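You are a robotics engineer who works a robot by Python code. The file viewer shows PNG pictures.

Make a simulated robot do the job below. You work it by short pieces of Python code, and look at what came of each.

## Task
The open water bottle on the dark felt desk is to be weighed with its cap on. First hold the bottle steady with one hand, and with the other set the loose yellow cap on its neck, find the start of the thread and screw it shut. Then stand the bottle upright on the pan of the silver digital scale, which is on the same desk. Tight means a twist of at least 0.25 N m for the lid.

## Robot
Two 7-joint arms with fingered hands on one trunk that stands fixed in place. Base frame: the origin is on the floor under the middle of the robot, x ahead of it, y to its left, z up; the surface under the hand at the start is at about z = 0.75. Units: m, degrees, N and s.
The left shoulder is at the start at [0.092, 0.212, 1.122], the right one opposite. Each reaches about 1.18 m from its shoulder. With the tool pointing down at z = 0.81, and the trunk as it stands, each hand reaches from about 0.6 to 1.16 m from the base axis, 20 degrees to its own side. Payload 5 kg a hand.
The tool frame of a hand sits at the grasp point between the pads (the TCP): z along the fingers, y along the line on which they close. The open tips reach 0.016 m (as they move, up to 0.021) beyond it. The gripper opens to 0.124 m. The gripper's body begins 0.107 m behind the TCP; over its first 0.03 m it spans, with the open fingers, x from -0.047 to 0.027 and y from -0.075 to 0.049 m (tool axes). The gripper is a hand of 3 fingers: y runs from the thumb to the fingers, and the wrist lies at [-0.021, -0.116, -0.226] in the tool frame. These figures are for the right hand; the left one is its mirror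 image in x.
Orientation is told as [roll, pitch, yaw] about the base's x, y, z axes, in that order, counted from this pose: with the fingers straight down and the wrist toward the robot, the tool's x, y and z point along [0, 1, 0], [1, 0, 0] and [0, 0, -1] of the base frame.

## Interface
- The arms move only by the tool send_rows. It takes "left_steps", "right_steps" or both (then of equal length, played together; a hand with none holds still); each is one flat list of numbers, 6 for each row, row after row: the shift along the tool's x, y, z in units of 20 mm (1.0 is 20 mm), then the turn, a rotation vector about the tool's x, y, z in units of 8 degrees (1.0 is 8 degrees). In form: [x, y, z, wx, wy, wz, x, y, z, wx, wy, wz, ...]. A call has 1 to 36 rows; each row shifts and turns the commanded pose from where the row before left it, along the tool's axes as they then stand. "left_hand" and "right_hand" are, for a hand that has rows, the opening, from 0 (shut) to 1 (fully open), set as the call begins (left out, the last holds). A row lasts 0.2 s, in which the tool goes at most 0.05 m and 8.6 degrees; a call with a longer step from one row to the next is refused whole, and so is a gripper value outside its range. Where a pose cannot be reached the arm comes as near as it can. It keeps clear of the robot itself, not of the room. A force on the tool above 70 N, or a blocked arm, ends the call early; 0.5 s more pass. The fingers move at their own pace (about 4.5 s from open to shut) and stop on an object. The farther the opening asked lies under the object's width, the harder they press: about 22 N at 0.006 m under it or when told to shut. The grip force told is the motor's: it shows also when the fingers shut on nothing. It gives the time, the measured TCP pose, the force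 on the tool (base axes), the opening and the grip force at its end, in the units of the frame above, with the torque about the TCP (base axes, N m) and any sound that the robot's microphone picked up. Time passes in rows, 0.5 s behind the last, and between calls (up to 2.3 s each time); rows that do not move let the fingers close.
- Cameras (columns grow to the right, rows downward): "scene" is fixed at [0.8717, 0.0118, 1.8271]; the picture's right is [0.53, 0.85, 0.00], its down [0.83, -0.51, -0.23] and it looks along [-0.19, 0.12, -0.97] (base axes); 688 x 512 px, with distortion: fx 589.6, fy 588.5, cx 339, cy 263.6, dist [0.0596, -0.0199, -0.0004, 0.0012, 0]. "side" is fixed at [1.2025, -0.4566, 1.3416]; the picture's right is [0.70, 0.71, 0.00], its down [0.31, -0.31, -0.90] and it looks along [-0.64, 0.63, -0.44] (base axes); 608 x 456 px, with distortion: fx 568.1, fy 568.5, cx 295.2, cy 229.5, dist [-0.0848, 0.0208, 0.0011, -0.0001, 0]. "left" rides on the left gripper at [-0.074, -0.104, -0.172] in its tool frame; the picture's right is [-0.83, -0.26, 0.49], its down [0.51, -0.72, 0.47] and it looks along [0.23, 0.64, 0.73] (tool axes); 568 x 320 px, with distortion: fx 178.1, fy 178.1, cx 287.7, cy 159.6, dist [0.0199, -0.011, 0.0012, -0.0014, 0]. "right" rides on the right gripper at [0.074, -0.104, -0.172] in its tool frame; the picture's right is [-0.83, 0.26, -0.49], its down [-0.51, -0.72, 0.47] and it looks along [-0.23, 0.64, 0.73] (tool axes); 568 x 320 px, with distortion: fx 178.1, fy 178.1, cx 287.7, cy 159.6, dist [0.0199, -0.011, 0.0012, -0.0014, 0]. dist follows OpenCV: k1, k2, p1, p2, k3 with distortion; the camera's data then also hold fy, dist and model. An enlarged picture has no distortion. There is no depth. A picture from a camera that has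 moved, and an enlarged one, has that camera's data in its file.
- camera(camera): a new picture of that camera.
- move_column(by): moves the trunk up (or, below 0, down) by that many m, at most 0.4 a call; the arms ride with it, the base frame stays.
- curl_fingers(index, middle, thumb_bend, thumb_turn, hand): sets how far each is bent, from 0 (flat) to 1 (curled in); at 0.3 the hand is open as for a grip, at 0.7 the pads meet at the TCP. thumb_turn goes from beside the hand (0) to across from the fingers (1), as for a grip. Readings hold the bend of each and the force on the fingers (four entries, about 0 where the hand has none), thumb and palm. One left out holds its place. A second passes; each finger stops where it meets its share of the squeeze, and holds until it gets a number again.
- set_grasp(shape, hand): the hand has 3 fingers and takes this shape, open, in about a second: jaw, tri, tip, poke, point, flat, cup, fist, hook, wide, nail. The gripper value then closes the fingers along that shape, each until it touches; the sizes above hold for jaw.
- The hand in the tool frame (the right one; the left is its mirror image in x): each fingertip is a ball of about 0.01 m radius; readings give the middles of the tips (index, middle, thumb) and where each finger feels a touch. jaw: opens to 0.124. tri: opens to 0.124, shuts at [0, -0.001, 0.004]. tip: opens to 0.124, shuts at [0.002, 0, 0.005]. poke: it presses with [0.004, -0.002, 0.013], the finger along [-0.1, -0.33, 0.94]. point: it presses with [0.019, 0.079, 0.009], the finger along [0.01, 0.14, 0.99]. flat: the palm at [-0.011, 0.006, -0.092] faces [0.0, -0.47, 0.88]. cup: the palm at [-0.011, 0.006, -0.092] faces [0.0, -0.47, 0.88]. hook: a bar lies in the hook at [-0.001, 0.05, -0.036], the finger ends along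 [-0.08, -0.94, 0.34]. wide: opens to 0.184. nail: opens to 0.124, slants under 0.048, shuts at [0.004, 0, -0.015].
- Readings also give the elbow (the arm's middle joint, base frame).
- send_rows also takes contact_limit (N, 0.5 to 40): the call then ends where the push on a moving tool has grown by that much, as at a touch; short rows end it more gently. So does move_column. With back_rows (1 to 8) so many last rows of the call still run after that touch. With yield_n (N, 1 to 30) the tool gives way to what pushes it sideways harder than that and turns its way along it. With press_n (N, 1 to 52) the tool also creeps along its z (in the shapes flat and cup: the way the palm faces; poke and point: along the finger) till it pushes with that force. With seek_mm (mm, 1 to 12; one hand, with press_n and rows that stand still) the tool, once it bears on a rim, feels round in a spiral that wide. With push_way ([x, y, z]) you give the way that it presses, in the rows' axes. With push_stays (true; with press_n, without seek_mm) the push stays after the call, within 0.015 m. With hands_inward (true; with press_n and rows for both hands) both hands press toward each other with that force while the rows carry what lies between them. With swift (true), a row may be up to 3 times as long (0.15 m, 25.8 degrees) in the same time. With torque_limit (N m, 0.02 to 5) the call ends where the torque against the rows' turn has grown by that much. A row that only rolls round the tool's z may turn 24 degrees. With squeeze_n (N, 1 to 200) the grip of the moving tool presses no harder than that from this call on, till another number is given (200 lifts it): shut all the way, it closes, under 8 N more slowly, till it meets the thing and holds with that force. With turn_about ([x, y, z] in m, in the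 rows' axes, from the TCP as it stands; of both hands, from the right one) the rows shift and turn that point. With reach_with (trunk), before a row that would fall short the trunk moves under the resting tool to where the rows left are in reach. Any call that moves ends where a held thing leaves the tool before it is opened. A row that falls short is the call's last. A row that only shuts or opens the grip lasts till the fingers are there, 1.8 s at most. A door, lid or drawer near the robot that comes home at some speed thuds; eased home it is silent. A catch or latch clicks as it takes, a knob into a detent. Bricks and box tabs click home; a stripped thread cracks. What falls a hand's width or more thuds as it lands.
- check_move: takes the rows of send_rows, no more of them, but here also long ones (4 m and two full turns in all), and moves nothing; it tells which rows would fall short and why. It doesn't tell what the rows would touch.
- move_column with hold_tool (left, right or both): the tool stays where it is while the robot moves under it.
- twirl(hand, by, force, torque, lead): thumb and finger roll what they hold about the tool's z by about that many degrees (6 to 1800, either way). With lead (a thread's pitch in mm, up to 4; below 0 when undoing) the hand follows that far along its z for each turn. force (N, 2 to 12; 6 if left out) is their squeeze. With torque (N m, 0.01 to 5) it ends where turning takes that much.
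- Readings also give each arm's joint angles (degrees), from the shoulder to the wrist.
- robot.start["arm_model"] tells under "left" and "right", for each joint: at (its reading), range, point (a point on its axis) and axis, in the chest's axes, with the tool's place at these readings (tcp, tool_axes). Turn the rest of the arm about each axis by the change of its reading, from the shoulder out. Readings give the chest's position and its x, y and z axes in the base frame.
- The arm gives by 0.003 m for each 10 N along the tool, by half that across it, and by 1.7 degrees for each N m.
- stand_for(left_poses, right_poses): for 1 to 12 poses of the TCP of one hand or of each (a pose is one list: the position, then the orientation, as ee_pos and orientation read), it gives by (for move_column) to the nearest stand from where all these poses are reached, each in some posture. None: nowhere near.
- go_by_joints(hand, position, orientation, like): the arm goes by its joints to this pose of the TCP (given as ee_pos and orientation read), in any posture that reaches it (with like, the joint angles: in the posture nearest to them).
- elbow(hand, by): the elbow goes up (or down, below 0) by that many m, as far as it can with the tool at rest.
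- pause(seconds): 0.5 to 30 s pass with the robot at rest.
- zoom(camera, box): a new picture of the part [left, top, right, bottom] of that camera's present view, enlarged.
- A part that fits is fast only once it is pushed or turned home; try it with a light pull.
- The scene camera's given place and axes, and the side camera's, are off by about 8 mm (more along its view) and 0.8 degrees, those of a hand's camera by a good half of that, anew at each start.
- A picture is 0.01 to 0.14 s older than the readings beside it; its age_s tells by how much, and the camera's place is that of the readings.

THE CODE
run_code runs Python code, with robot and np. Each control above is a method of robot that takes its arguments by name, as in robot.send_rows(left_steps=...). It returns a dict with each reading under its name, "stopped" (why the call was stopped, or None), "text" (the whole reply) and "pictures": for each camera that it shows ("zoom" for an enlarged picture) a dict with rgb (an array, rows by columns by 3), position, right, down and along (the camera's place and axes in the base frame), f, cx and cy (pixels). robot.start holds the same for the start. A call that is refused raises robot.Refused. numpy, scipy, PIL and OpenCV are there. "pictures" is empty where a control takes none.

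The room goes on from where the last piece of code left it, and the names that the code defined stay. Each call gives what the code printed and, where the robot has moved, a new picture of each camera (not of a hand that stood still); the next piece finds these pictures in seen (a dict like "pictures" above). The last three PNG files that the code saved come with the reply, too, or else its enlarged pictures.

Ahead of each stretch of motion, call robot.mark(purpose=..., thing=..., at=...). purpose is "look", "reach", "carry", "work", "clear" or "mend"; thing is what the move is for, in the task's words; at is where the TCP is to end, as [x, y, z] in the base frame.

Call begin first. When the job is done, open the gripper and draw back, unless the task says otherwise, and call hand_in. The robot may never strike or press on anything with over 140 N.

Request:
begin()

```text
The code runs in /workdir/runs/start0.
t: 0.0
left_ee_pos: [0.6591, 0.43, 1.1348]
left_orientation: [0.1, 0.0, 0.0]
left_ft_force: [0.4, 0.1, 0.2]
left_wrist_torque: [0.01, 0.0, 0.01]
left_width: 0.1238
left_grasp_force: 0.1
left_shape: jaw
left_bend: [0.3, 0.3, 0.3, 0.97]
left_finger forces: [0.0, 0.0, 0.0, 0.1, 0.0, 0.0]
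left_fingertips: [[-0.0088, 0.071, 0.004], [0.0158, 0.0709, 0.0054], [0.0002, -0.0713, 0.002]]
left_joint angles: [92.2, 60.0, -12.8, 113.6, 67.4, -109.8, 28.5]
left_elbow: [0.318, 0.6228, 1.0187]
right_ee_pos: [0.8092, -0.2237, 1.1074]
right_orientation: [0.0, 0.0, 0.0]
right_ft_force: [0.1, 0.1, -0.8]
right_wrist_torque: [0.01, 0.0, -0.03]
right_width: 0.1237
right_grasp_force: 0.1
right_shape: jaw
right_bend: [0.3, 0.3, 0.3, 0.97]
right_finger forces: [0.1, 0.0, 0.0, 0.1, 0.0, 0.0]
right_fingertips: [[0.0094, 0.0709, 0.0041], [-0.0156, 0.0727, 0.0055], [0.0003, -0.0723, 0.002]]
right_joint angles: [117.9, 45.6, -54.2, 101.4, -118.1, 96.9, -135.4]
right_elbow: [0.4468, -0.5318, 1.1042]
trunk travel left (down, up): [-0.312, 0.251]
chest position: [0.075, 0.0007, 1.132]
chest axes: [[0.8251, -0.0002, -0.565], [0.0002, 1.0, 0.0], [0.565, -0.0001, 0.8251]]
at 0 s; pictures: scene, right, left, side
```

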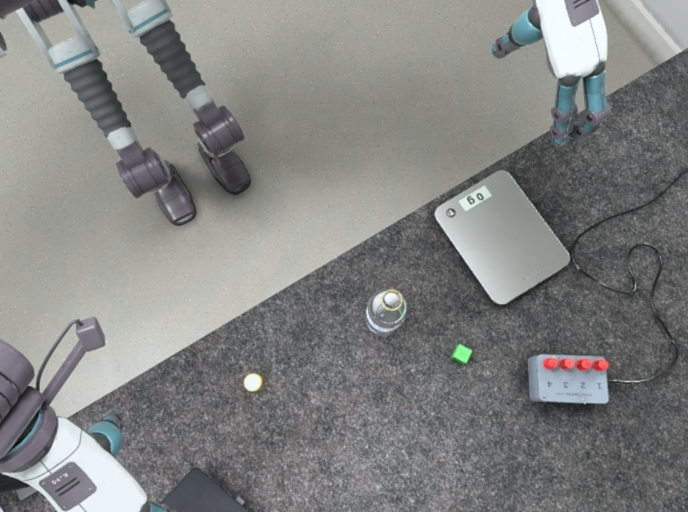

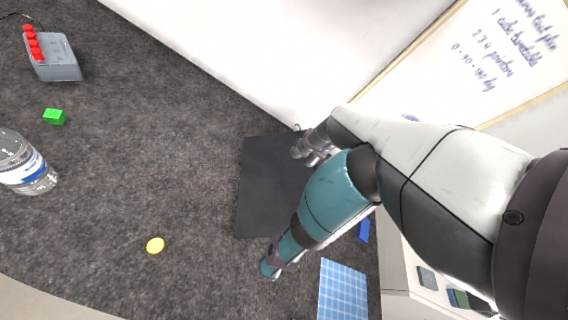

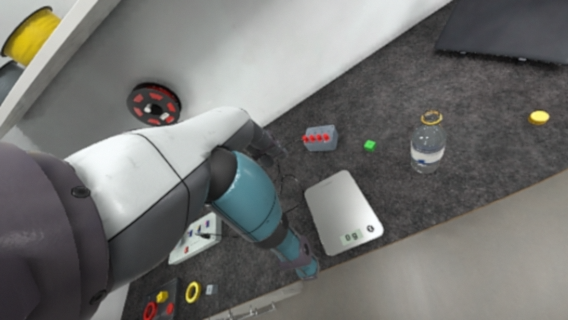

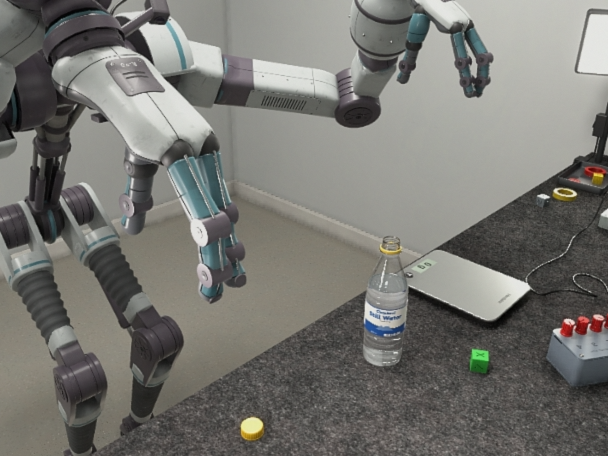

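```python
import json
print({k:(v if k not in('pictures','text') else None) for k,v in robot.start.items()})
for k,p in robot.start['pictures'].items():
    print(k,{a:b for a,b in p.items() if a!='rgb'})
z1=robot.zoom(camera='side',box=[320,225,460,375])
z2=robot.zoom(camera='side',box=[222,405,282,450])
z3=robot.zoom(camera='scene',box=[350,275,430,345])
for z in (z1,z2,z3): print({a:b for a,b in z['pictures']['zoom'].items() if a!='rgb'}, z['pictures']['zoom']['rgb'].shape)
```

```text
{'stopped': None, 'text': None, 't': 0.0, 'left_ee_pos': [0.6591, 0.43, 1.1348], 'left_orientation': [0.1, 0.0, 0.0], 'left_ft_force': [0.4, 0.1, 0.2], 'left_wrist_torque': [0.01, 0.0, 0.01], 'left_width': 0.1238, 'left_grasp_force': 0.1, 'left_shape': 'jaw', 'left_bend': [0.3, 0.3, 0.3, 0.97], 'left_finger forces': [0.0, 0.0, 0.0, 0.1, 0.0, 0.0], 'left_fingertips': [[-0.0088, 0.071, 0.004], [0.0158, 0.0709, 0.0054], [0.0002, -0.0713, 0.002]], 'left_joint angles': [92.2, 60.0, -12.8, 113.6, 67.4, -109.8, 28.5], 'left_elbow': [0.318, 0.6228, 1.0187], 'right_ee_pos': [0.8092, -0.2237, 1.1074], 'right_orientation': [0.0, 0.0, 0.0], 'right_ft_force': [0.1, 0.1, -0.8], 'right_wrist_torque': [0.01, 0.0, -0.03], 'right_width': 0.1237, 'right_grasp_force': 0.1, 'right_shape': 'jaw', 'right_bend': [0.3, 0.3, 0.3, 0.97], 'right_finger forces': [0.1, 0.0, 0.0, 0.1, 0.0, 0.0], 'right_fingertips': [[0.0094, 0.0709, 0.0041], [-0.0156, 0.0727, 0.0055], [0.0003, -0.0723, 0.002]], 'right_joint angles': [117.9, 45.6, -54.2, 101.4, -118.1, 96.9, -135.4], 'right_elbow': [0.4468, -0.5318, 1.1042], 'trunk travel left (down, up)': [-0.312, 0.251], 'chest position': [0.075, 0.0007, 1.132], 'chest axes': [[0.8251, -0.0002, -0.565], [0.0002, 1.0, 0.0], [0.565, -0.0001, 0.8251]], 'pictures': None, 'arm_model': {'left':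 {'at': [92.16, 60.01, -12.83, 113.63, 67.39, -109.83, 28.51], 'range': [[-66.0, 170.0], [-23.0, 147.0], [-147.0, 147.0], [2.0, 144.0], [-164.0, 164.0], [-115.0, 115.0], [-172.0, 172.0]], 'point': [[0.02, 0.1279, 0.0], [0.02, 0.2117, 0.0], [0.0917, 0.336, 0.0027], [0.2645, 0.6221, 0.0443], [0.275, 0.5855, 0.185], [0.2577, 0.4507, 0.4528], [0.3098, 0.4507, 0.4352]], 'axis': [[0.0, -1.0, 0.0], [-0.0377, 0.0, 0.9993], [-0.4995, -0.8661, -0.0188], [0.8523, -0.4874, -0.1901], [0.0578, 0.4489, -0.8917], [-0.1524, -0.8788, -0.4523], [-0.9477, 0.0001, 0.3191]], 'slides': [False, False, False, False, False, False, False], 'tcp': [0.4806, 0.4294, 0.3321], 'tool_axes': [[0.0001, 1.0, -0.0001], [0.8252, 0.0, 0.5648], [0.5648, -0.0001, -0.8252]]}, 'right': {'at': [117.93, 45.63, -54.21, 101.42, -118.07, 96.88, -135.37], 'range': [[-66.0, 170.0], [-23.0, 147.0], [-147.0, 147.0], [2.0, 144.0], [-164.0, 164.0], [-115.0, 115.0], [-172.0, 172.0]], 'point': [[0.02, -0.128, 0.0], [0.02, -0.2117, 0.0], [0.1087, -0.3143, 0.047], [0.3241, -0.5334, 0.185], [0.3633, -0.456, 0.3021], [0.3968, -0.2465, 0.5147], [0.4489, -0.2465, 0.4972]], 'axis': [[0.0, -1.0, 0.0], [0.4683, 0.0, -0.8836], [0.6178, -0.7149, 0.3275], [-0.7493, -0.409, 0.5209], [0.1114, 0.6974, 0.7079], [-0.2235, 0.7117, -0.666], [0.948, -0.0001, -0.3182]], 'slides': [False, False, False, False, False, False, False], 'tcp': [0.6198, -0.2252, 0.3942], 'tool_axes': [[0.0001, 1.0, 0.0], [0.8247, -0.0001, 0.5656], [0.5656, 0.0, -0.8247]]}}}
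scene {'position': array([0.8717, 0.0118, 1.8271]), 'right': array([0.5265, 0.8502, 0.    ]), 'down': array([ 0.8283, -0.513 , -0.2252]), 'along': array([-0.1915,  0.1186, -0.9743]), 'f': 589.6, 'cx': 339.0, 'cy': 263.6, 'fy': 588.5, 'dist': array([ 0.0596, -0.0199, -0.0004,  0.0012,  0.    ]), 'model': 'radial', 'age_s': 0.093}
right {'position': array([ 0.7051, -0.1538,  1.2801]), 'right': array([ 0.2593, -0.8306,  0.4928]), 'down': array([-0.7205, -0.5062, -0.4741]), 'along': array([ 0.6432, -0.2321, -0.7297]), 'f': 178.1, 'cx': 287.7, 'cy': 159.6, 'fy': 178.1, 'dist': array([ 0.0199, -0.011 ,  0.0012, -0.0014,  0.    ]), 'model': 'radial', 'age_s': 0.054}
left {'position': array([0.5556, 0.3554, 1.3088]), 'right': array([-0.2618, -0.8302, -0.4921]), 'down': array([-0.7215,  0.507 , -0.4715]), 'along': array([ 0.641 ,  0.2315, -0.7318]), 'f': 178.1, 'cx': 287.7, 'cy': 159.6, 'fy': 178.1, 'dist': array([ 0.0199, -0.011 ,  0.0012, -0.0014,  0.    ]), 'model': 'radial', 'age_s': 0.022}
side {'position': array([ 1.2025, -0.4566,  1.3416]), 'right': array([0.7025, 0.7117, 0.    ]), 'down': array([ 0.3134, -0.3093, -0.8978]), 'along': array([-0.639 ,  0.6307, -0.4403]), 'f': 568.1, 'cx': 295.2, 'cy': 229.5, 'fy': 568.5, 'dist': array([-0.0848,  0.0208,  0.0011, -0.0001,  0.    ]), 'model': 'radial', 'age_s': 0.095}
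{'position': array([ 1.2025, -0.4566,  1.3416]), 'right': array([0.7025, 0.7117, 0.    ]), 'down': array([ 0.3134, -0.3093, -0.8978]), 'along': array([-0.639 ,  0.6307, -0.4403]), 'f': 1702.4, 'cx': 16.7, 'cy': 13.6, 'age_s': 0.095} (454, 608, 3)
{'position': array([ 1.2025, -0.4566,  1.3416]), 'right': array([0.7025, 0.7117, 0.    ]), 'down': array([ 0.3134, -0.3093, -0.8978]), 'along': array([-0.639 ,  0.6307, -0.4403]), 'f': 5543.8, 'cx': 730.6, 'cy': -1723.8, 'age_s': 0.095} (454, 608, 3)
{'position': array([0.8717, 0.0118, 1.8271]), 'right': array([0.5265, 0.8502, 0.    ]), 'down': array([ 0.8283, -0.513 , -0.2252]), 'along': array([-0.1915,  0.1186, -0.9743]), 'f': 4287.1, 'cx': -26.2, 'cy': -83.2, 'age_s': 0.093} (510, 688, 3)
at 0 s; pictures: 002_zoom.png, 003_zoom.png, 004_zoom.png
```

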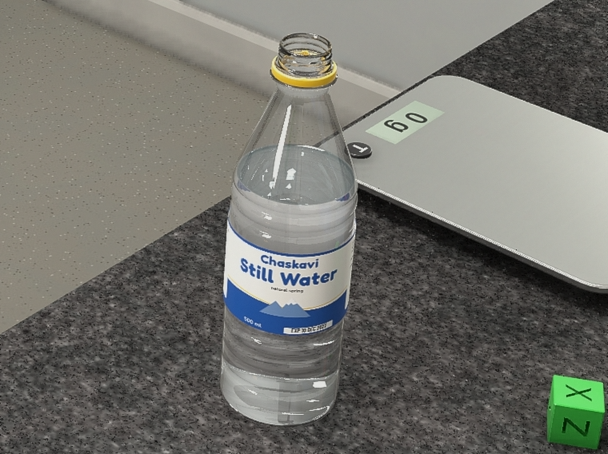

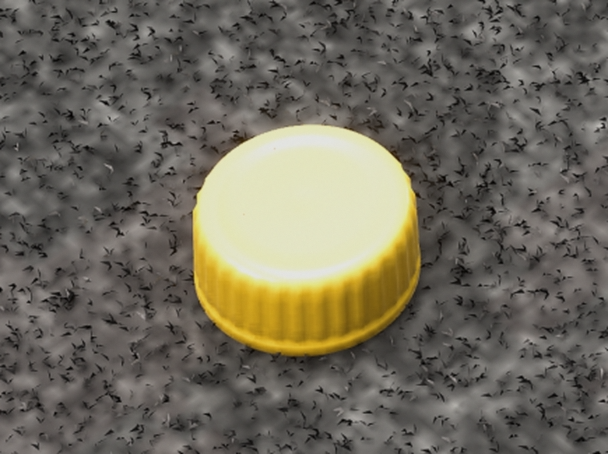

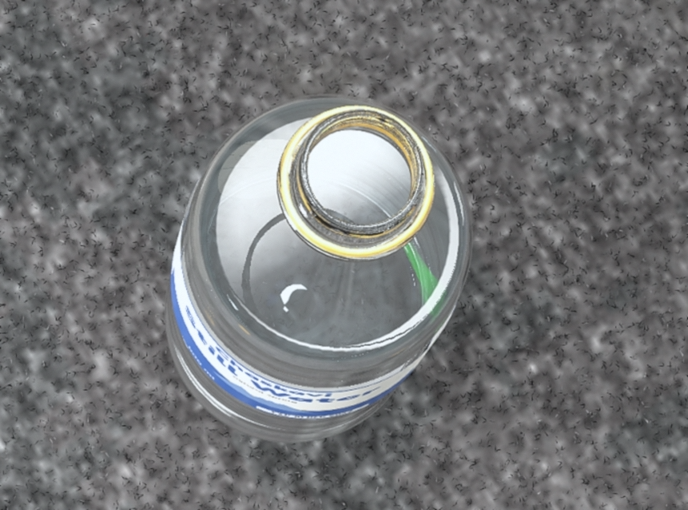

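```python
import cv2
from PIL import Image
from scipy.spatial.transform import Rotation as Rot
from scipy.optimize import least_squares
def Z(cam,box):
    return robot.zoom(camera=cam,box=box)['pictures']['zoom']
def ray(p,u,v):
    if 'dist' in p:
        K=np.array([[p['f'],0,p['cx']],[0,p.get('fy',p['f']),p['cy']],[0,0,1.]])
        x,y=cv2.undistortPoints(np.array([[[u,v]]],float),K,np.array(p['dist'],float))[0,0]
    else:
        x,y=(u-p['cx'])/p['f'],(v-p['cy'])/p['f']
    d=p['right']*x+p['down']*y+p['along']
    return np.array(p['position']),d/np.linalg.norm(d)
def tri(*rays):
    A=np.zeros((3,3));b=np.zeros(3)
    for o,d in rays:
        M=np.eye(3)-np.outer(d,d);A+=M;b+=M@o
    X=np.linalg.solve(A,b)
    return X,[float(np.linalg.norm(np.cross(X-o,d))) for o,d in rays]
def onz(r,z):
    o,d=r; return o+d*(z-o[2])/d[2]
def proj(p,X):
    X=np.atleast_2d(X)-p['position']
    c=np.stack([X@p['right'],X@p['down'],X@p['along']],1)
    if 'dist' in p:
        K=np.array([[p['f'],0,p['cx']],[0,p.get('fy',p['f']),p['cy']],[0,0,1.]])
        return cv2.projectPoints(c,np.zeros(3),np.zeros(3),K,np.array(p['dist'],float))[0][:,0]
    return np.stack([p['cx']+p['f']*c[:,0]/c[:,2],p['cy']+p['f']*c[:,1]/c[:,2]],1)
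zb_side=z1['pictures']['zoom'];zc_side=z2['pictures']['zoom'];zb_scene=z3['pictures']['zoom']
zc_scene=Z('scene',[223,360,283,405])
zc_right=Z('right',[125,228,185,262])
zc_left=Z('left',[508,100,568,134])
```

```text
at 0 s; pictures: 005_zoom.png, 006_zoom.png, 007_zoom.png
```

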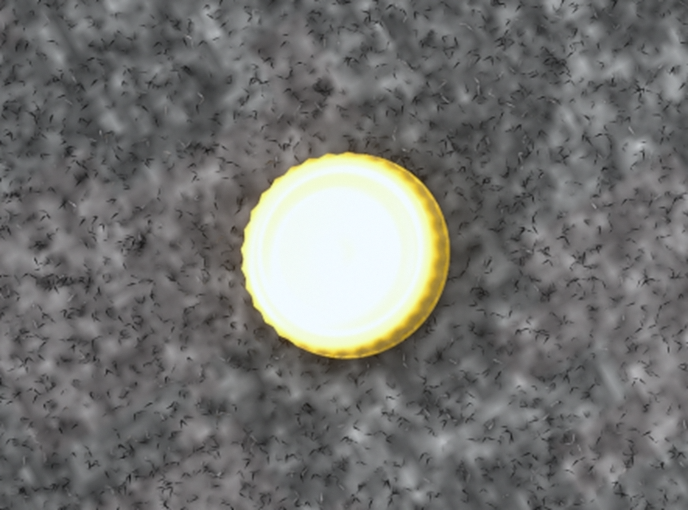

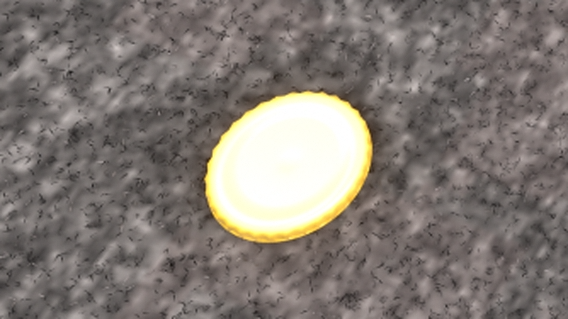

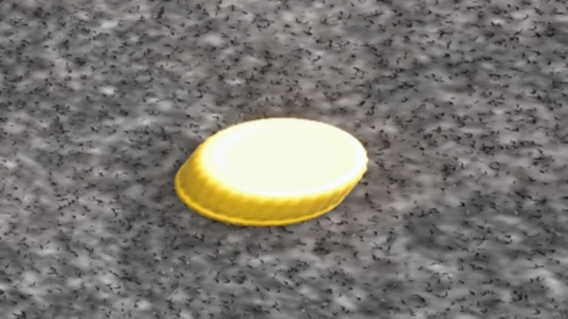

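```python
zb_left=Z('left',[355,100,500,182])
zb_right=Z('right',[0,100,180,200])
zs_scene=Z('scene',[410,160,610,310])
```

```text
at 0 s; pictures: 008_zoom.png, 009_zoom.png, 010_zoom.png
```

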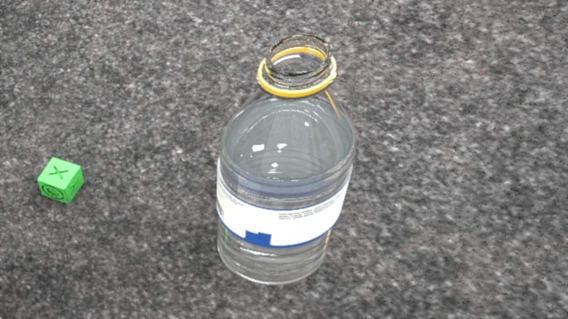

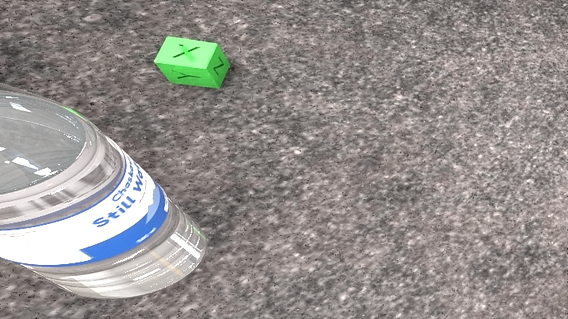

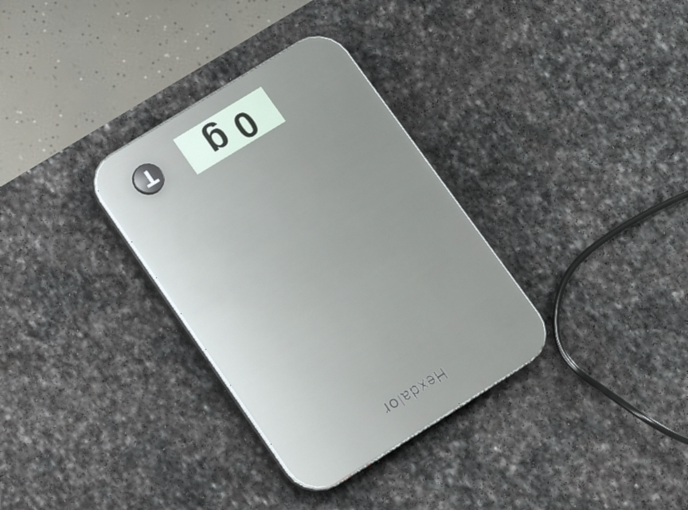

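```python
zs_side=Z('side',[390,230,550,350])
zg_side=Z('side',[450,338,510,383])
zg_scene=Z('scene',[432,332,492,377])
```

```text
at 0 s; pictures: 011_zoom.png, 012_zoom.png, 013_zoom.png
```

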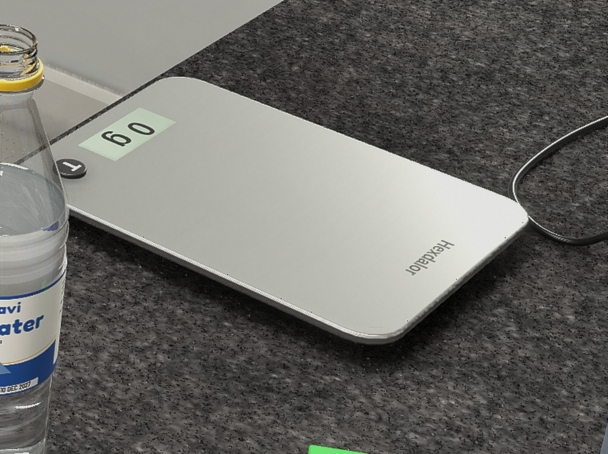

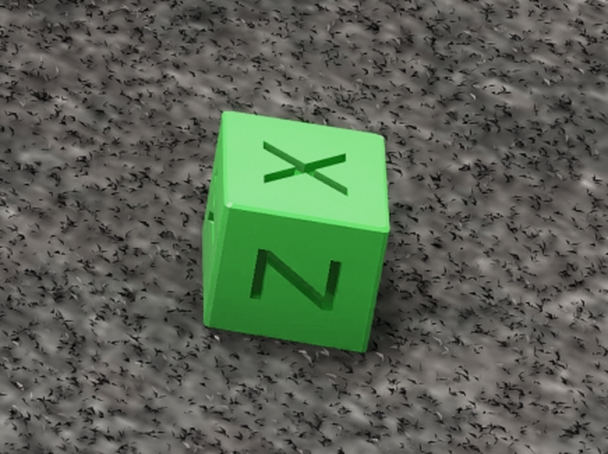

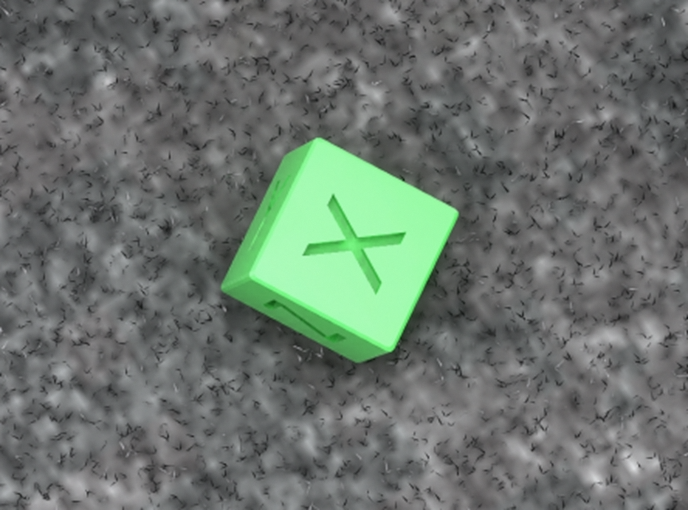

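```python
np.set_printoptions(precision=4,suppress=True)
obs={
'cap':[('scene',zc_scene,337,256),('side',zc_side,305,203),('right',zc_right,289,164),('left',zc_left,283,158)],
'cube':[('scene',zg_scene,354,244),('side',zg_side,305,168),('right',zb_right,186,51),('left',zb_left,59,173)],
'neck':[('scene',zb_scene,361,171),('side',zb_side,305.5,46),('left',zb_left,298,54)],
'T':[('scene',zs_scene,149,178),('side',zs_side,71,167)],
}
for k,o in obs.items():
    rs=[ray(p,u,v) for c,p,u,v in o]
    print(k,tri(*rs))
    for (c,*_),r in zip(o,rs): print('   ',c,onz(r,tri(*rs)[0][2]))
zs_left=Z('left',[260,165,430,261])
zh_side=Z('side',[110,170,290,305])
zh_scene=Z('scene',[470,25,630,145])
```

```text
cap (array([ 0.7519, -0.0996,  0.7569]), [0.013518616090547957, 0.00614695809428626, 0.002824954378351304, 0.010076341637412353])
    scene [ 0.765  -0.103   0.7569]
    side [ 0.7486 -0.0924  0.7569]
    right [ 0.7491 -0.1001  0.7569]
    left [ 0.7413 -0.0989  0.7569]
cube (array([0.9063, 0.2432, 0.7735]), [0.012520720173076096, 0.004464121677980401, 0.00437569868179273, 0.009579185442378572])
    scene [0.9184 0.2398 0.7735]
    side [0.9033 0.2501 0.7735]
    right [0.904  0.2473 0.7735]
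    left [0.8953 0.2421 0.7735]
neck (array([0.7794, 0.1574, 0.9591]), [0.008928751065249003, 0.005231701336566183, 0.008501208975584026])
    scene [0.7884 0.1568 0.9591]
    side [0.7728 0.1669 0.9591]
    left [0.7696 0.158  0.9591]
T (array([0.6896, 0.3641, 0.7829]), [0.004066176313007458, 0.004066176313007401])
    scene [0.6929 0.3664 0.7829]
    side [0.6864 0.3615 0.7829]
at 0 s; pictures: 014_zoom.png, 015_zoom.png, 016_zoom.png
```

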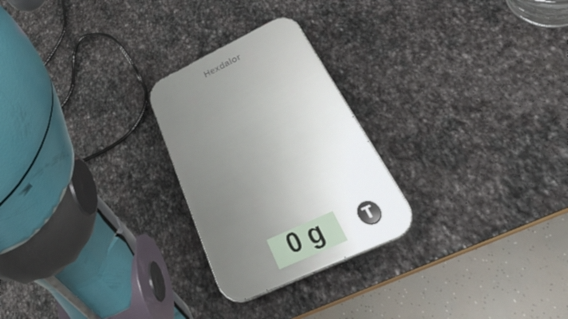

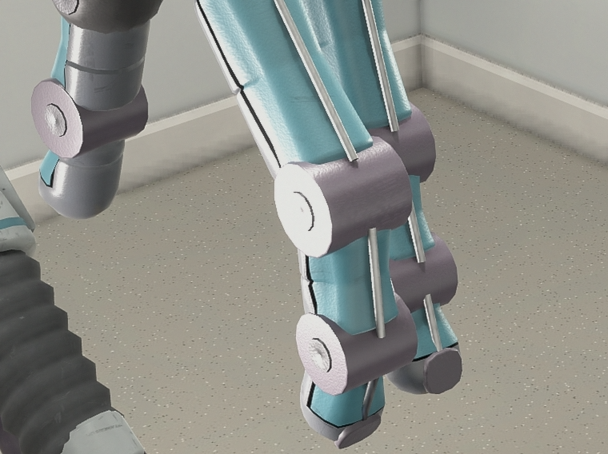

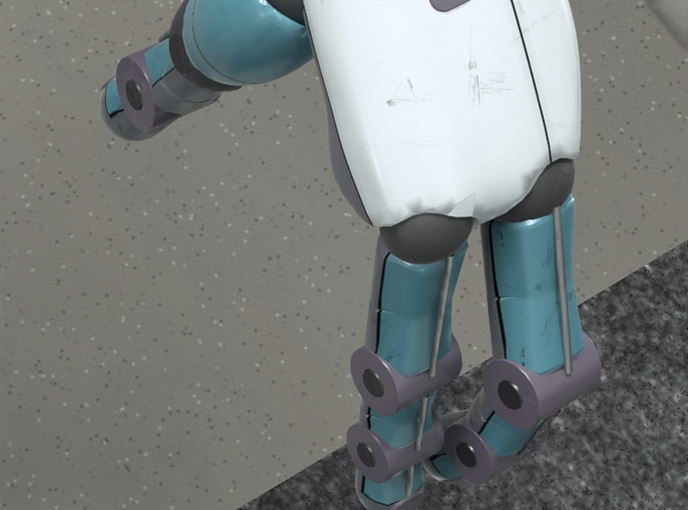

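```python
R0=np.array([[0,1,0],[1,0,0],[0,0,-1.]]).T
def Rof(o): return Rot.from_euler('xyz',o,degrees=True).as_matrix()@R0
def oof(R): return Rot.from_matrix(R@R0.T).as_euler('xyz',degrees=True)
def pose(r,h): return np.array(r[h+'_ee_pos']),Rof(r[h+'_orientation'])
def tips(r,h):
    p,R=pose(r,h); return p+np.array(r[h+'_fingertips'])@R.T
S=robot.start
def overlay(p,pts,name,rad=0.01,scale=2):
    im=cv2.resize(p['rgb'],None,fx=scale,fy=scale,interpolation=cv2.INTER_CUBIC).copy()
    for X in pts:
        d=X-p['position'];d/=np.linalg.norm(d)
        a=np.cross(d,[0,0,1.]);a/=np.linalg.norm(a);b=np.cross(d,a)
        t=np.linspace(0,2*np.pi,60)
        c=proj(p,X+rad*(np.outer(np.cos(t),a)+np.outer(np.sin(t),b)))
        cv2.polylines(im,[np.round((c+.5)*scale-.5).astype(np.int32)],True,(255,0,0),1)
        print(name,proj(p,X)[0])
    Image.fromarray(im).save(name)
overlay(zh_side,tips(S,'right'),'a.png')
zhl_side=Z('side',[385,20,505,110])
overlay(zhl_side,tips(S,'left'),'b.png')
zh_scene=Z('scene',[470,30,630,150])
overlay(zh_scene,tips(S,'left'),'c.png')
```

```text
a.png [403.8237 355.5885]
a.png [325.7982 401.6899]
a.png [ 68.181  179.8221]
b.png [413.6866 368.8622]
b.png [448.9591 361.7927]
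b.png [ 91.2529 300.9158]
c.png [369.767  418.4514]
c.png [433.973  380.4476]
c.png [121.6556  40.6946]
at 0 s; pictures: a.png, b.png, c.png
```

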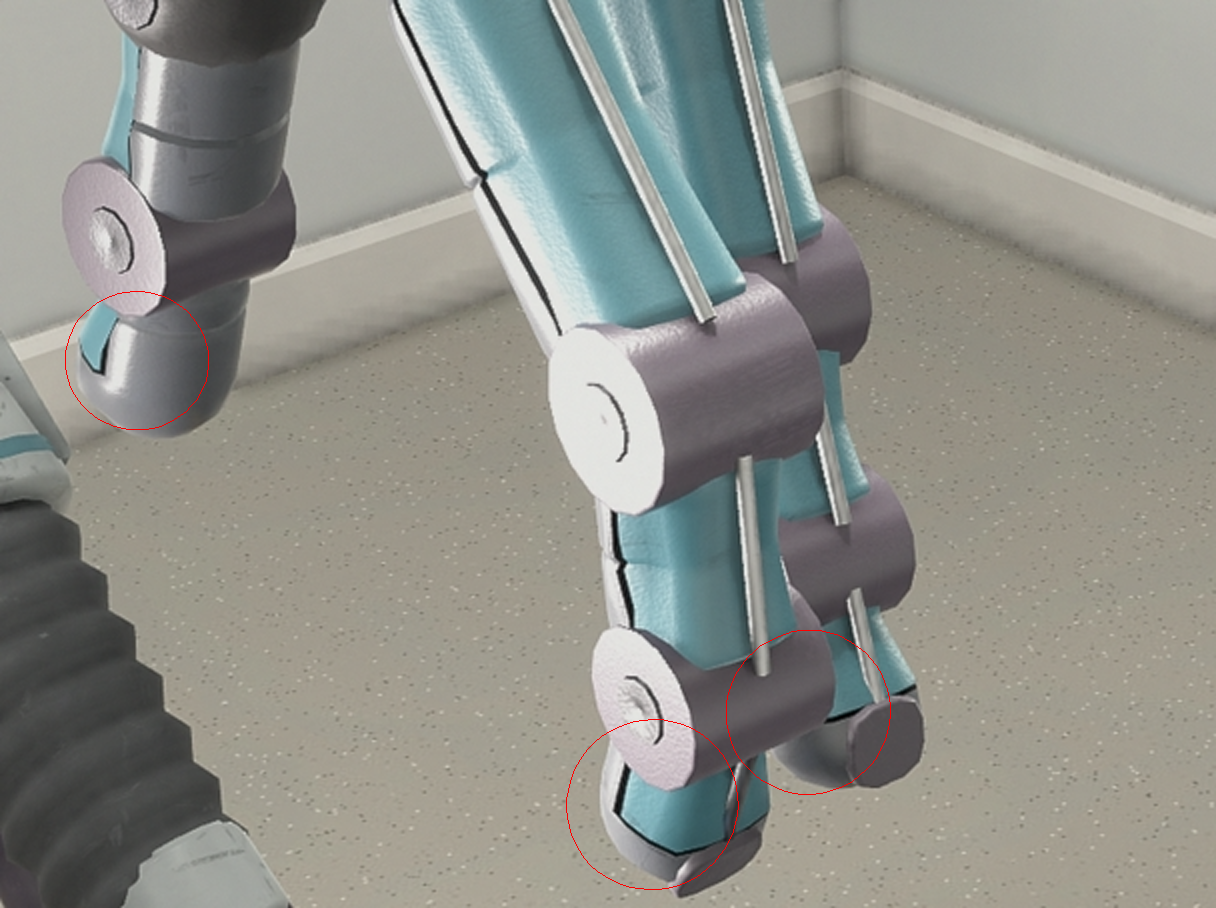

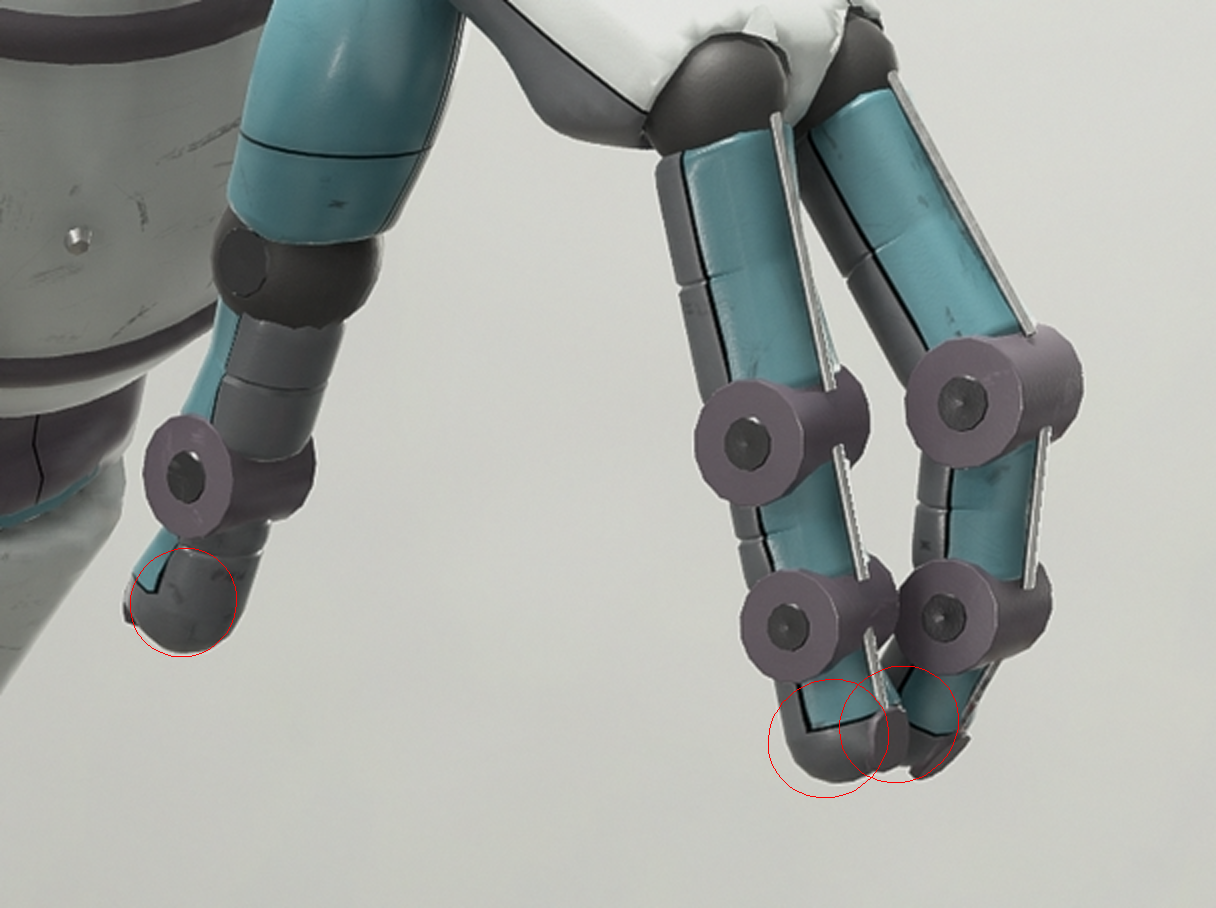

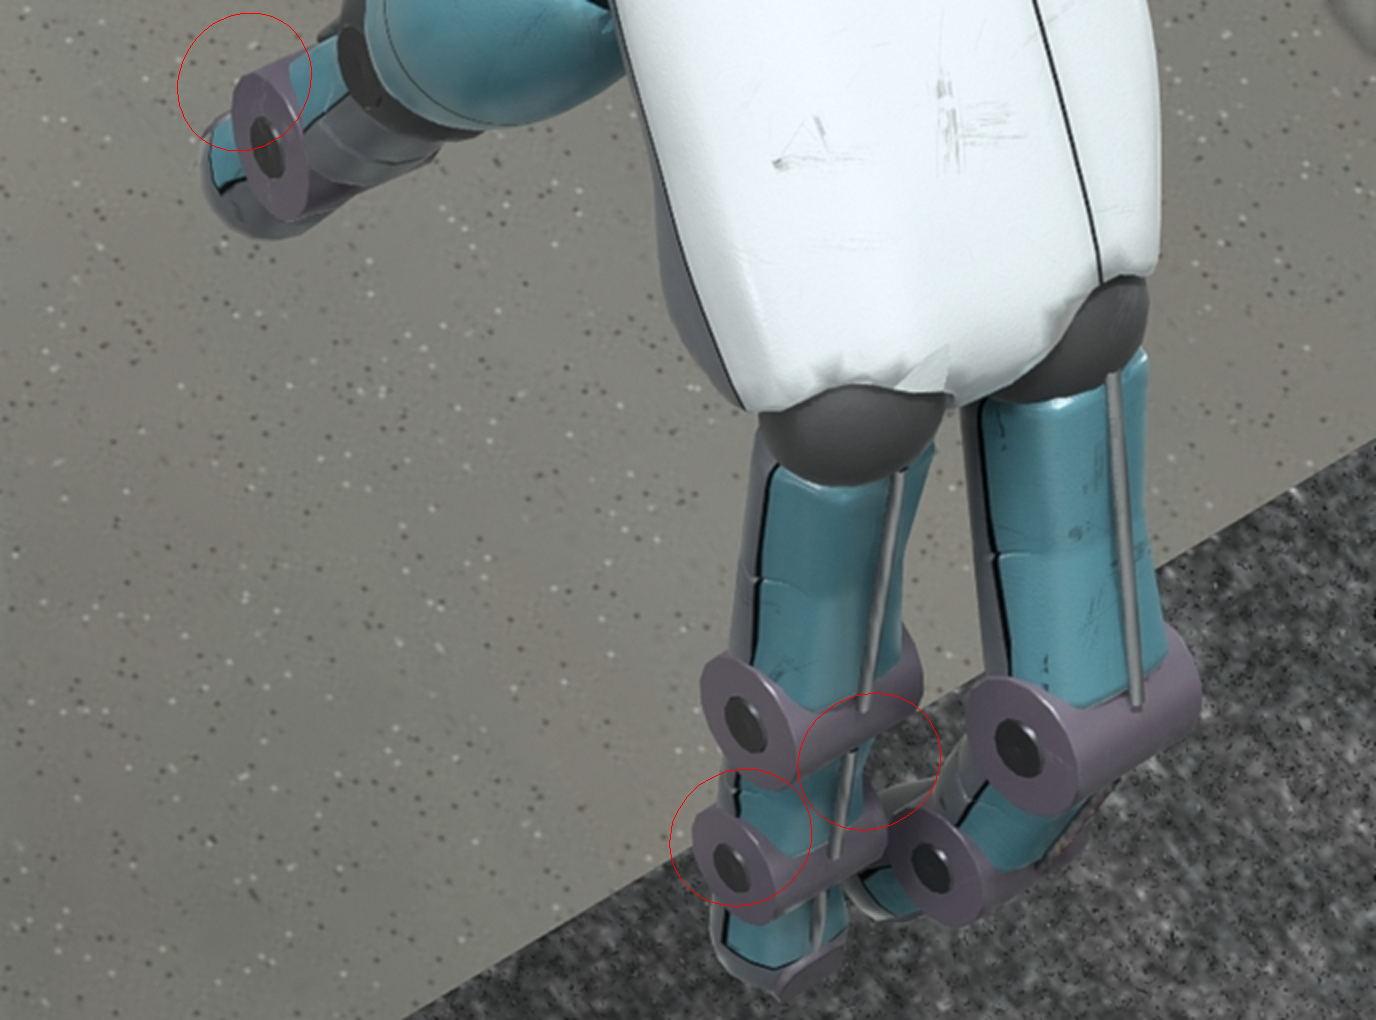

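```python
zh_r=Z('right',[230,235,330,291])
overlay(zh_r,tips(S,'right'),'a.png')
zh_l=Z('left',[250,235,350,291])
overlay(zh_l,tips(S,'left'),'b.png')
zh_r2=Z('right',[265,120,365,176])
overlay(zh_r2,tips(S,'right'),'c.png')
```

```text
a.png [ 360.7157 -471.8041]
a.png [ 438.9227 -424.0331]
a.png [202.7504 164.0293]
b.png [ 163.6667 -459.7875]
b.png [  88.9364 -408.1529]
b.png [311.9254 169.7375]
c.png [162.7694 179.4963]
c.png [240.6379 227.0606]
c.png [  5.4877 812.578 ]
at 0 s; pictures: a.png, b.png, c.png
```

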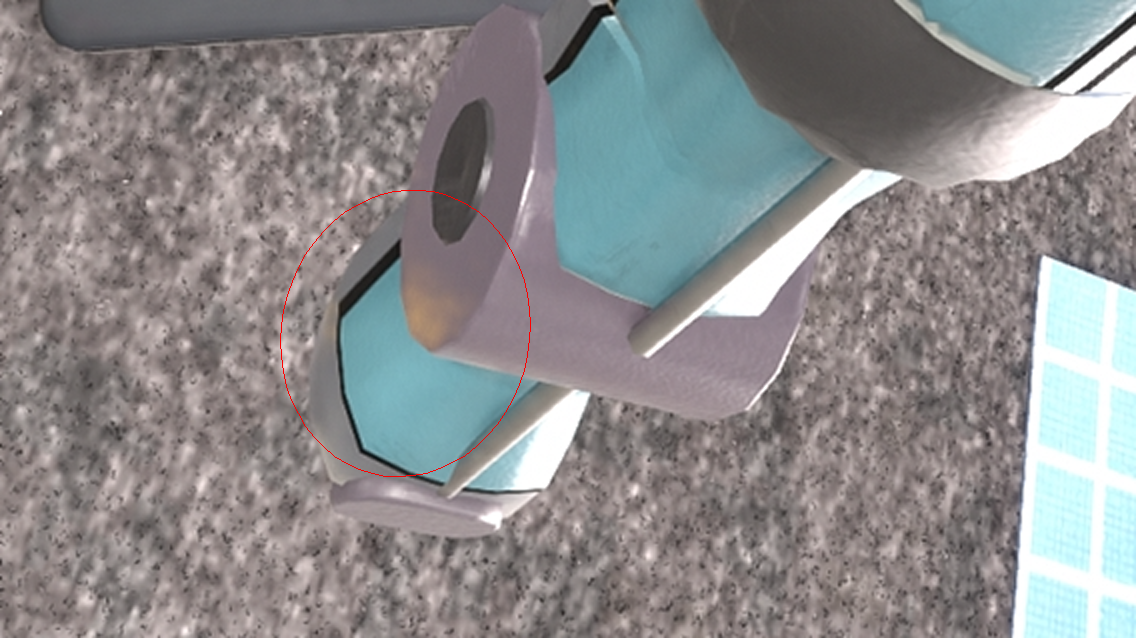

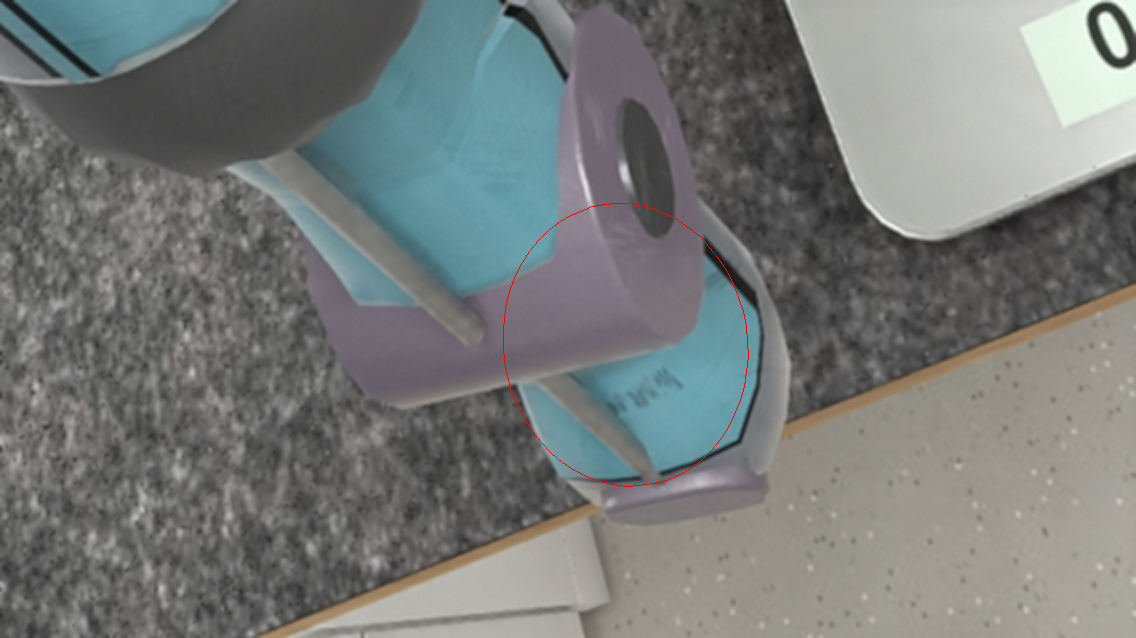

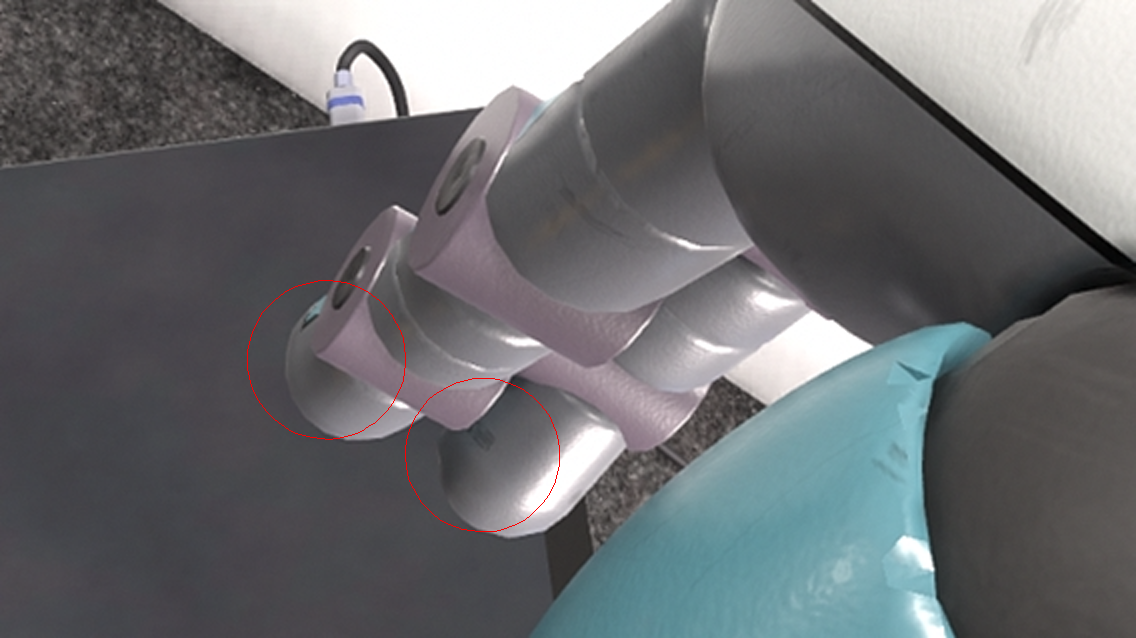

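```python
zk_r=Z('right',[0,15,120,83])
zk_l=Z('left',[285,118,355,158])
zk_sc=Z('scene',[520,335,620,410])
zk_si=Z('side',[528,300,608,360])
def tile(ps,name):
    H=max(p['rgb'].shape[0] for p in ps);W=700
    rows=(len(ps)+1)//2
    im=np.zeros((520*rows,W*2,3),np.uint8)
    for i,p in enumerate(ps):
        h,w=p['rgb'].shape[:2]; im[520*(i//2):520*(i//2)+h,W*(i%2):W*(i%2)+w]=p['rgb']
    Image.fromarray(im).save(name)
tile([zk_r,zk_l,zk_sc,zk_si],'d.png')
```

```text
at 0 s; pictures: d.png
```

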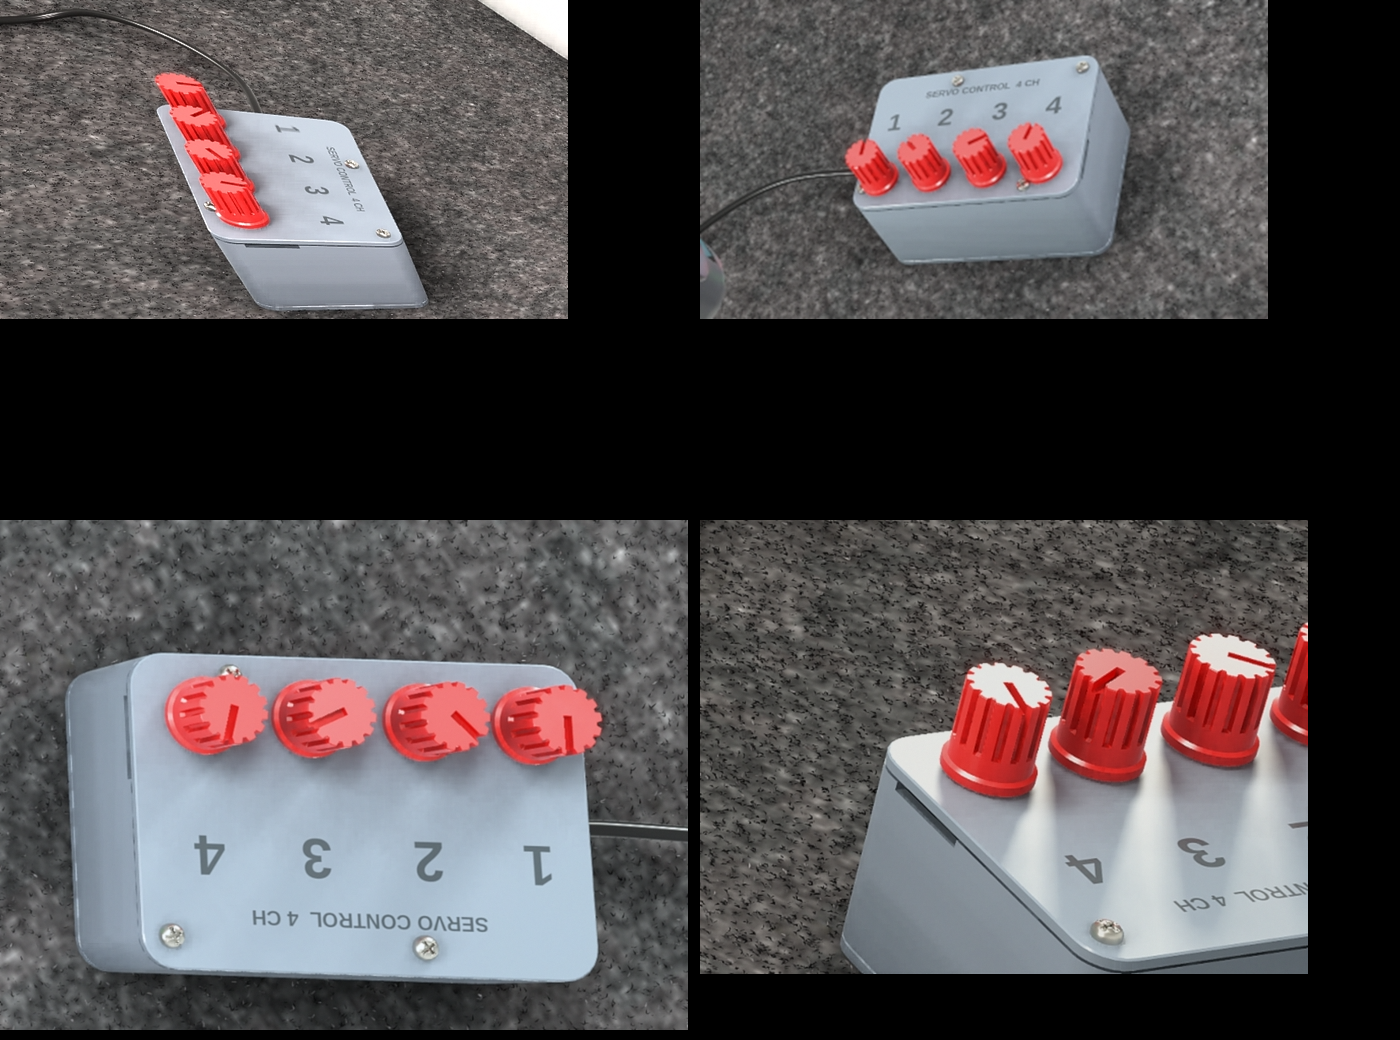

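```python
cams=['scene','side','left','right']
obs['T'].append(('left',zs_left,369,212))
obs['screw']=[('right',zk_r,383,232.5),('left',zk_l,382.5,67),('scene',zk_sc,173,416),('side',zk_si,407,408)]
obs['knob4']=[('right',zk_r,224.5,181),('left',zk_l,326,135),('scene',zk_sc,234,190),('side',zk_si,308,165)]
obs['d1']=[('scene',zs_scene,286,121),('side',zs_side,175,123),('left',zs_left,266,240)]
obs['d2']=[('scene',zs_scene,196,174),('side',zs_side,114,161),('left',zs_left,334,211)]
def h2(u,v): return (u+.5)/2-.5,(v+.5)/2-.5
tr,tl=tips(S,'right'),tips(S,'left')
known=[('side',zh_side,*h2(843,707),tr[0],.001),('side',zh_side,*h2(685,802),tr[1],.0007),('side',zh_side,*h2(159,358),tr[2],.0007),
('side',zhl_side,*h2(840,727),tl[0],.0007),('side',zhl_side,*h2(910,718),tl[1],.0015),('side',zhl_side,*h2(189,592),tl[2],.0007),
('scene',zh_scene,*h2(779,925),tl[0],.0007),('scene',zh_scene,*h2(908,853),tl[1],.0015),('scene',zh_scene,*h2(272,166),tl[2],.0007),
('right',zh_r,*h2(446,372),tr[2],.001),('right',zh_r2,*h2(362,363),tr[0],.0007),('right',zh_r2,*h2(515,461),tr[1],.0007),
('left',zh_l,*h2(653,362),tl[2],.001)]
CAL={c:np.zeros(6) for c in cams}
def fix(c,p,cal=None):
    e=(cal or CAL)[c]
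    M=np.stack([p['right'],p['down'],p['along']],1)
    M2=M@Rot.from_rotvec(e[3:]).as_matrix()
    q=dict(p);q['position']=p['position']+M@e[:3];q['right'],q['down'],q['along']=M2.T
    return q
def BA():
    names=list(obs)
    x0=np.concatenate([np.zeros(24)]+[tri(*[ray(p,u,v) for c,p,u,v in obs[k]])[0] for k in names])
    def res(x):
        cal={c:x[6*i:6*i+6] for i,c in enumerate(cams)};r=[]
        for c in cams:
            s=1 if c in('scene','side') else .55
            r+=list(cal[c]/(s*np.array([.005,.005,.009,.008,.008,.008])))
        def e(c,p,u,v,X,sg):
            q=fix(c,p,cal);o,d=ray(q,u,v);w=X-o;w=w-d*(w@d);return list(w/sg)
        for i,k in enumerate(names):
            for c,p,u,v in obs[k]: r+=e(c,p,u,v,x[24+3*i:27+3*i],.0005)
        for c,p,u,v,X,sg in known: r+=e(c,p,u,v,X,sg)
        return np.array(r)
    s=least_squares(res,x0,x_scale=.001)
    sd=np.sqrt(np.diag(np.linalg.inv(s.jac.T@s.jac)))
    for i,c in enumerate(cams): CAL[c]=s.x[6*i:6*i+6];print(c,CAL[c][:3],np.degrees(CAL[c][3:]))
    P={k:s.x[24+3*i:27+3*i] for i,k in enumerate(names)}
    for i,k in enumerate(names): print(k,P[k],sd[24+3*i:27+3*i])
    print('cost',s.cost,np.linalg.norm(s.fun[24:].reshape(-1,3),axis=1).round(1))
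    return P
P=BA()
```

```text
scene [-0.0051 -0.0042  0.0014] [ 0.6038  0.0005 -0.0637]
side [-0.0055  0.0008  0.0015] [0.0065 0.1799 0.1995]
left [-0.0023 -0.0006  0.0002] [ 0.0824 -0.1959 -0.635 ]
right [-0.0039 -0.0013  0.0045] [-0.1439 -0.0385 -0.0802]
cap [ 0.7497 -0.0984  0.7616] [0.001  0.0008 0.0012]
cube [0.9025 0.2438 0.7747] [0.0009 0.0008 0.0011]
neck [0.7746 0.1593 0.9615] [0.0007 0.0007 0.0007]
T [0.6743 0.3758 0.7702] [0.0009 0.0009 0.0012]
screw [1.0301 0.312  0.8051] [0.001  0.0009 0.0012]
knob4 [0.9909 0.3501 0.8275] [0.0009 0.0009 0.0011]
d1 [0.6859 0.4607 0.7678] [0.0009 0.0011 0.0013]
d2 [0.6856 0.3998 0.7686] [0.0009 0.001  0.0012]
cost 16.701164319085247 [0.3 0.6 0.7 0.4 0.1 0.4 0.8 0.9 0.7 0.7 0.9 0.4 0.7 0.3 0.3 0.5 0.3 0.7
 0.1 0.6 0.7 0.7 0.6 1.5 1.2 0.1 0.4 0.3 0.3 0.2 0.2 0.3 0.6 0.7 1.3 1.
 0.9 0.2 0.4 0.5 0.7]
at 0 s; pictures: none, as the robot has not moved
```

```python
def circ(c,r,R=np.eye(3)):
    t=np.linspace(0,2*np.pi,90);return np.array(c)+(np.stack([r*np.cos(t),r*np.sin(t),0*t],1))@R.T
def draw(c,p,curves,name,scale=2):
    q=fix(c,p)
    im=cv2.resize(p['rgb'],None,fx=scale,fy=scale,interpolation=cv2.INTER_CUBIC).copy()
    for C in curves:
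        cv2.polylines(im,[np.round((proj(q,C)+.5)*scale-.5).astype(np.int32)],False,(255,0,0),1)
    Image.fromarray(im).save(name)
cap=P['cap'];neck=P['neck']
draw('side',zc_side,[circ(cap-[0,0,.001],.0155),circ(cap-[0,0,.013],.016)],'a.png')
zb2=Z('side',[290,228,480,370])
draw('side',zb2,[circ(neck,.0125)]+[circ([*neck[:2],z],r) for z,r in[(.75,.028),(.76,.032),(.82,.032),(.87,.032),(.89,.032),(.948,.0165)]],'b.png')
zn_side=Z('side',[370,230,410,260])
draw('side',zn_side,[circ(neck,.0125),circ(neck-[0,0,.012],.016)],'c.png')
q=fix('scene',zs_scene)
cs=[onz(ray(q,u,v),.768) for u,v in[(85,170),(327,27),(555,343),(305,502)]]
print(np.array(cs),np.mean(cs,0))
q=fix('scene',S['pictures']['scene'])
print([onz(ray(q,u,v),.75) for u,v in[(80,412),(430,203),(680,55),(196,467),(160,505),(245,505)]])
```

```text
[[0.6511 0.3489 0.768 ]
 [0.6523 0.5127 0.768 ]
 [0.8678 0.5112 0.768 ]
 [0.8678 0.3449 0.768 ]] [0.7597 0.4294 0.768 ]
[array([ 0.633 , -0.3795,  0.75  ]), array([0.6332, 0.3591, 0.75  ]), array([0.6359, 0.9541, 0.75  ]), array([ 0.8209, -0.2517,  0.75  ]), array([ 0.8421, -0.3314,  0.75  ]), array([ 0.9183, -0.2101,  0.75  ])]
at 0 s; pictures: a.png, b.png, c.png
```

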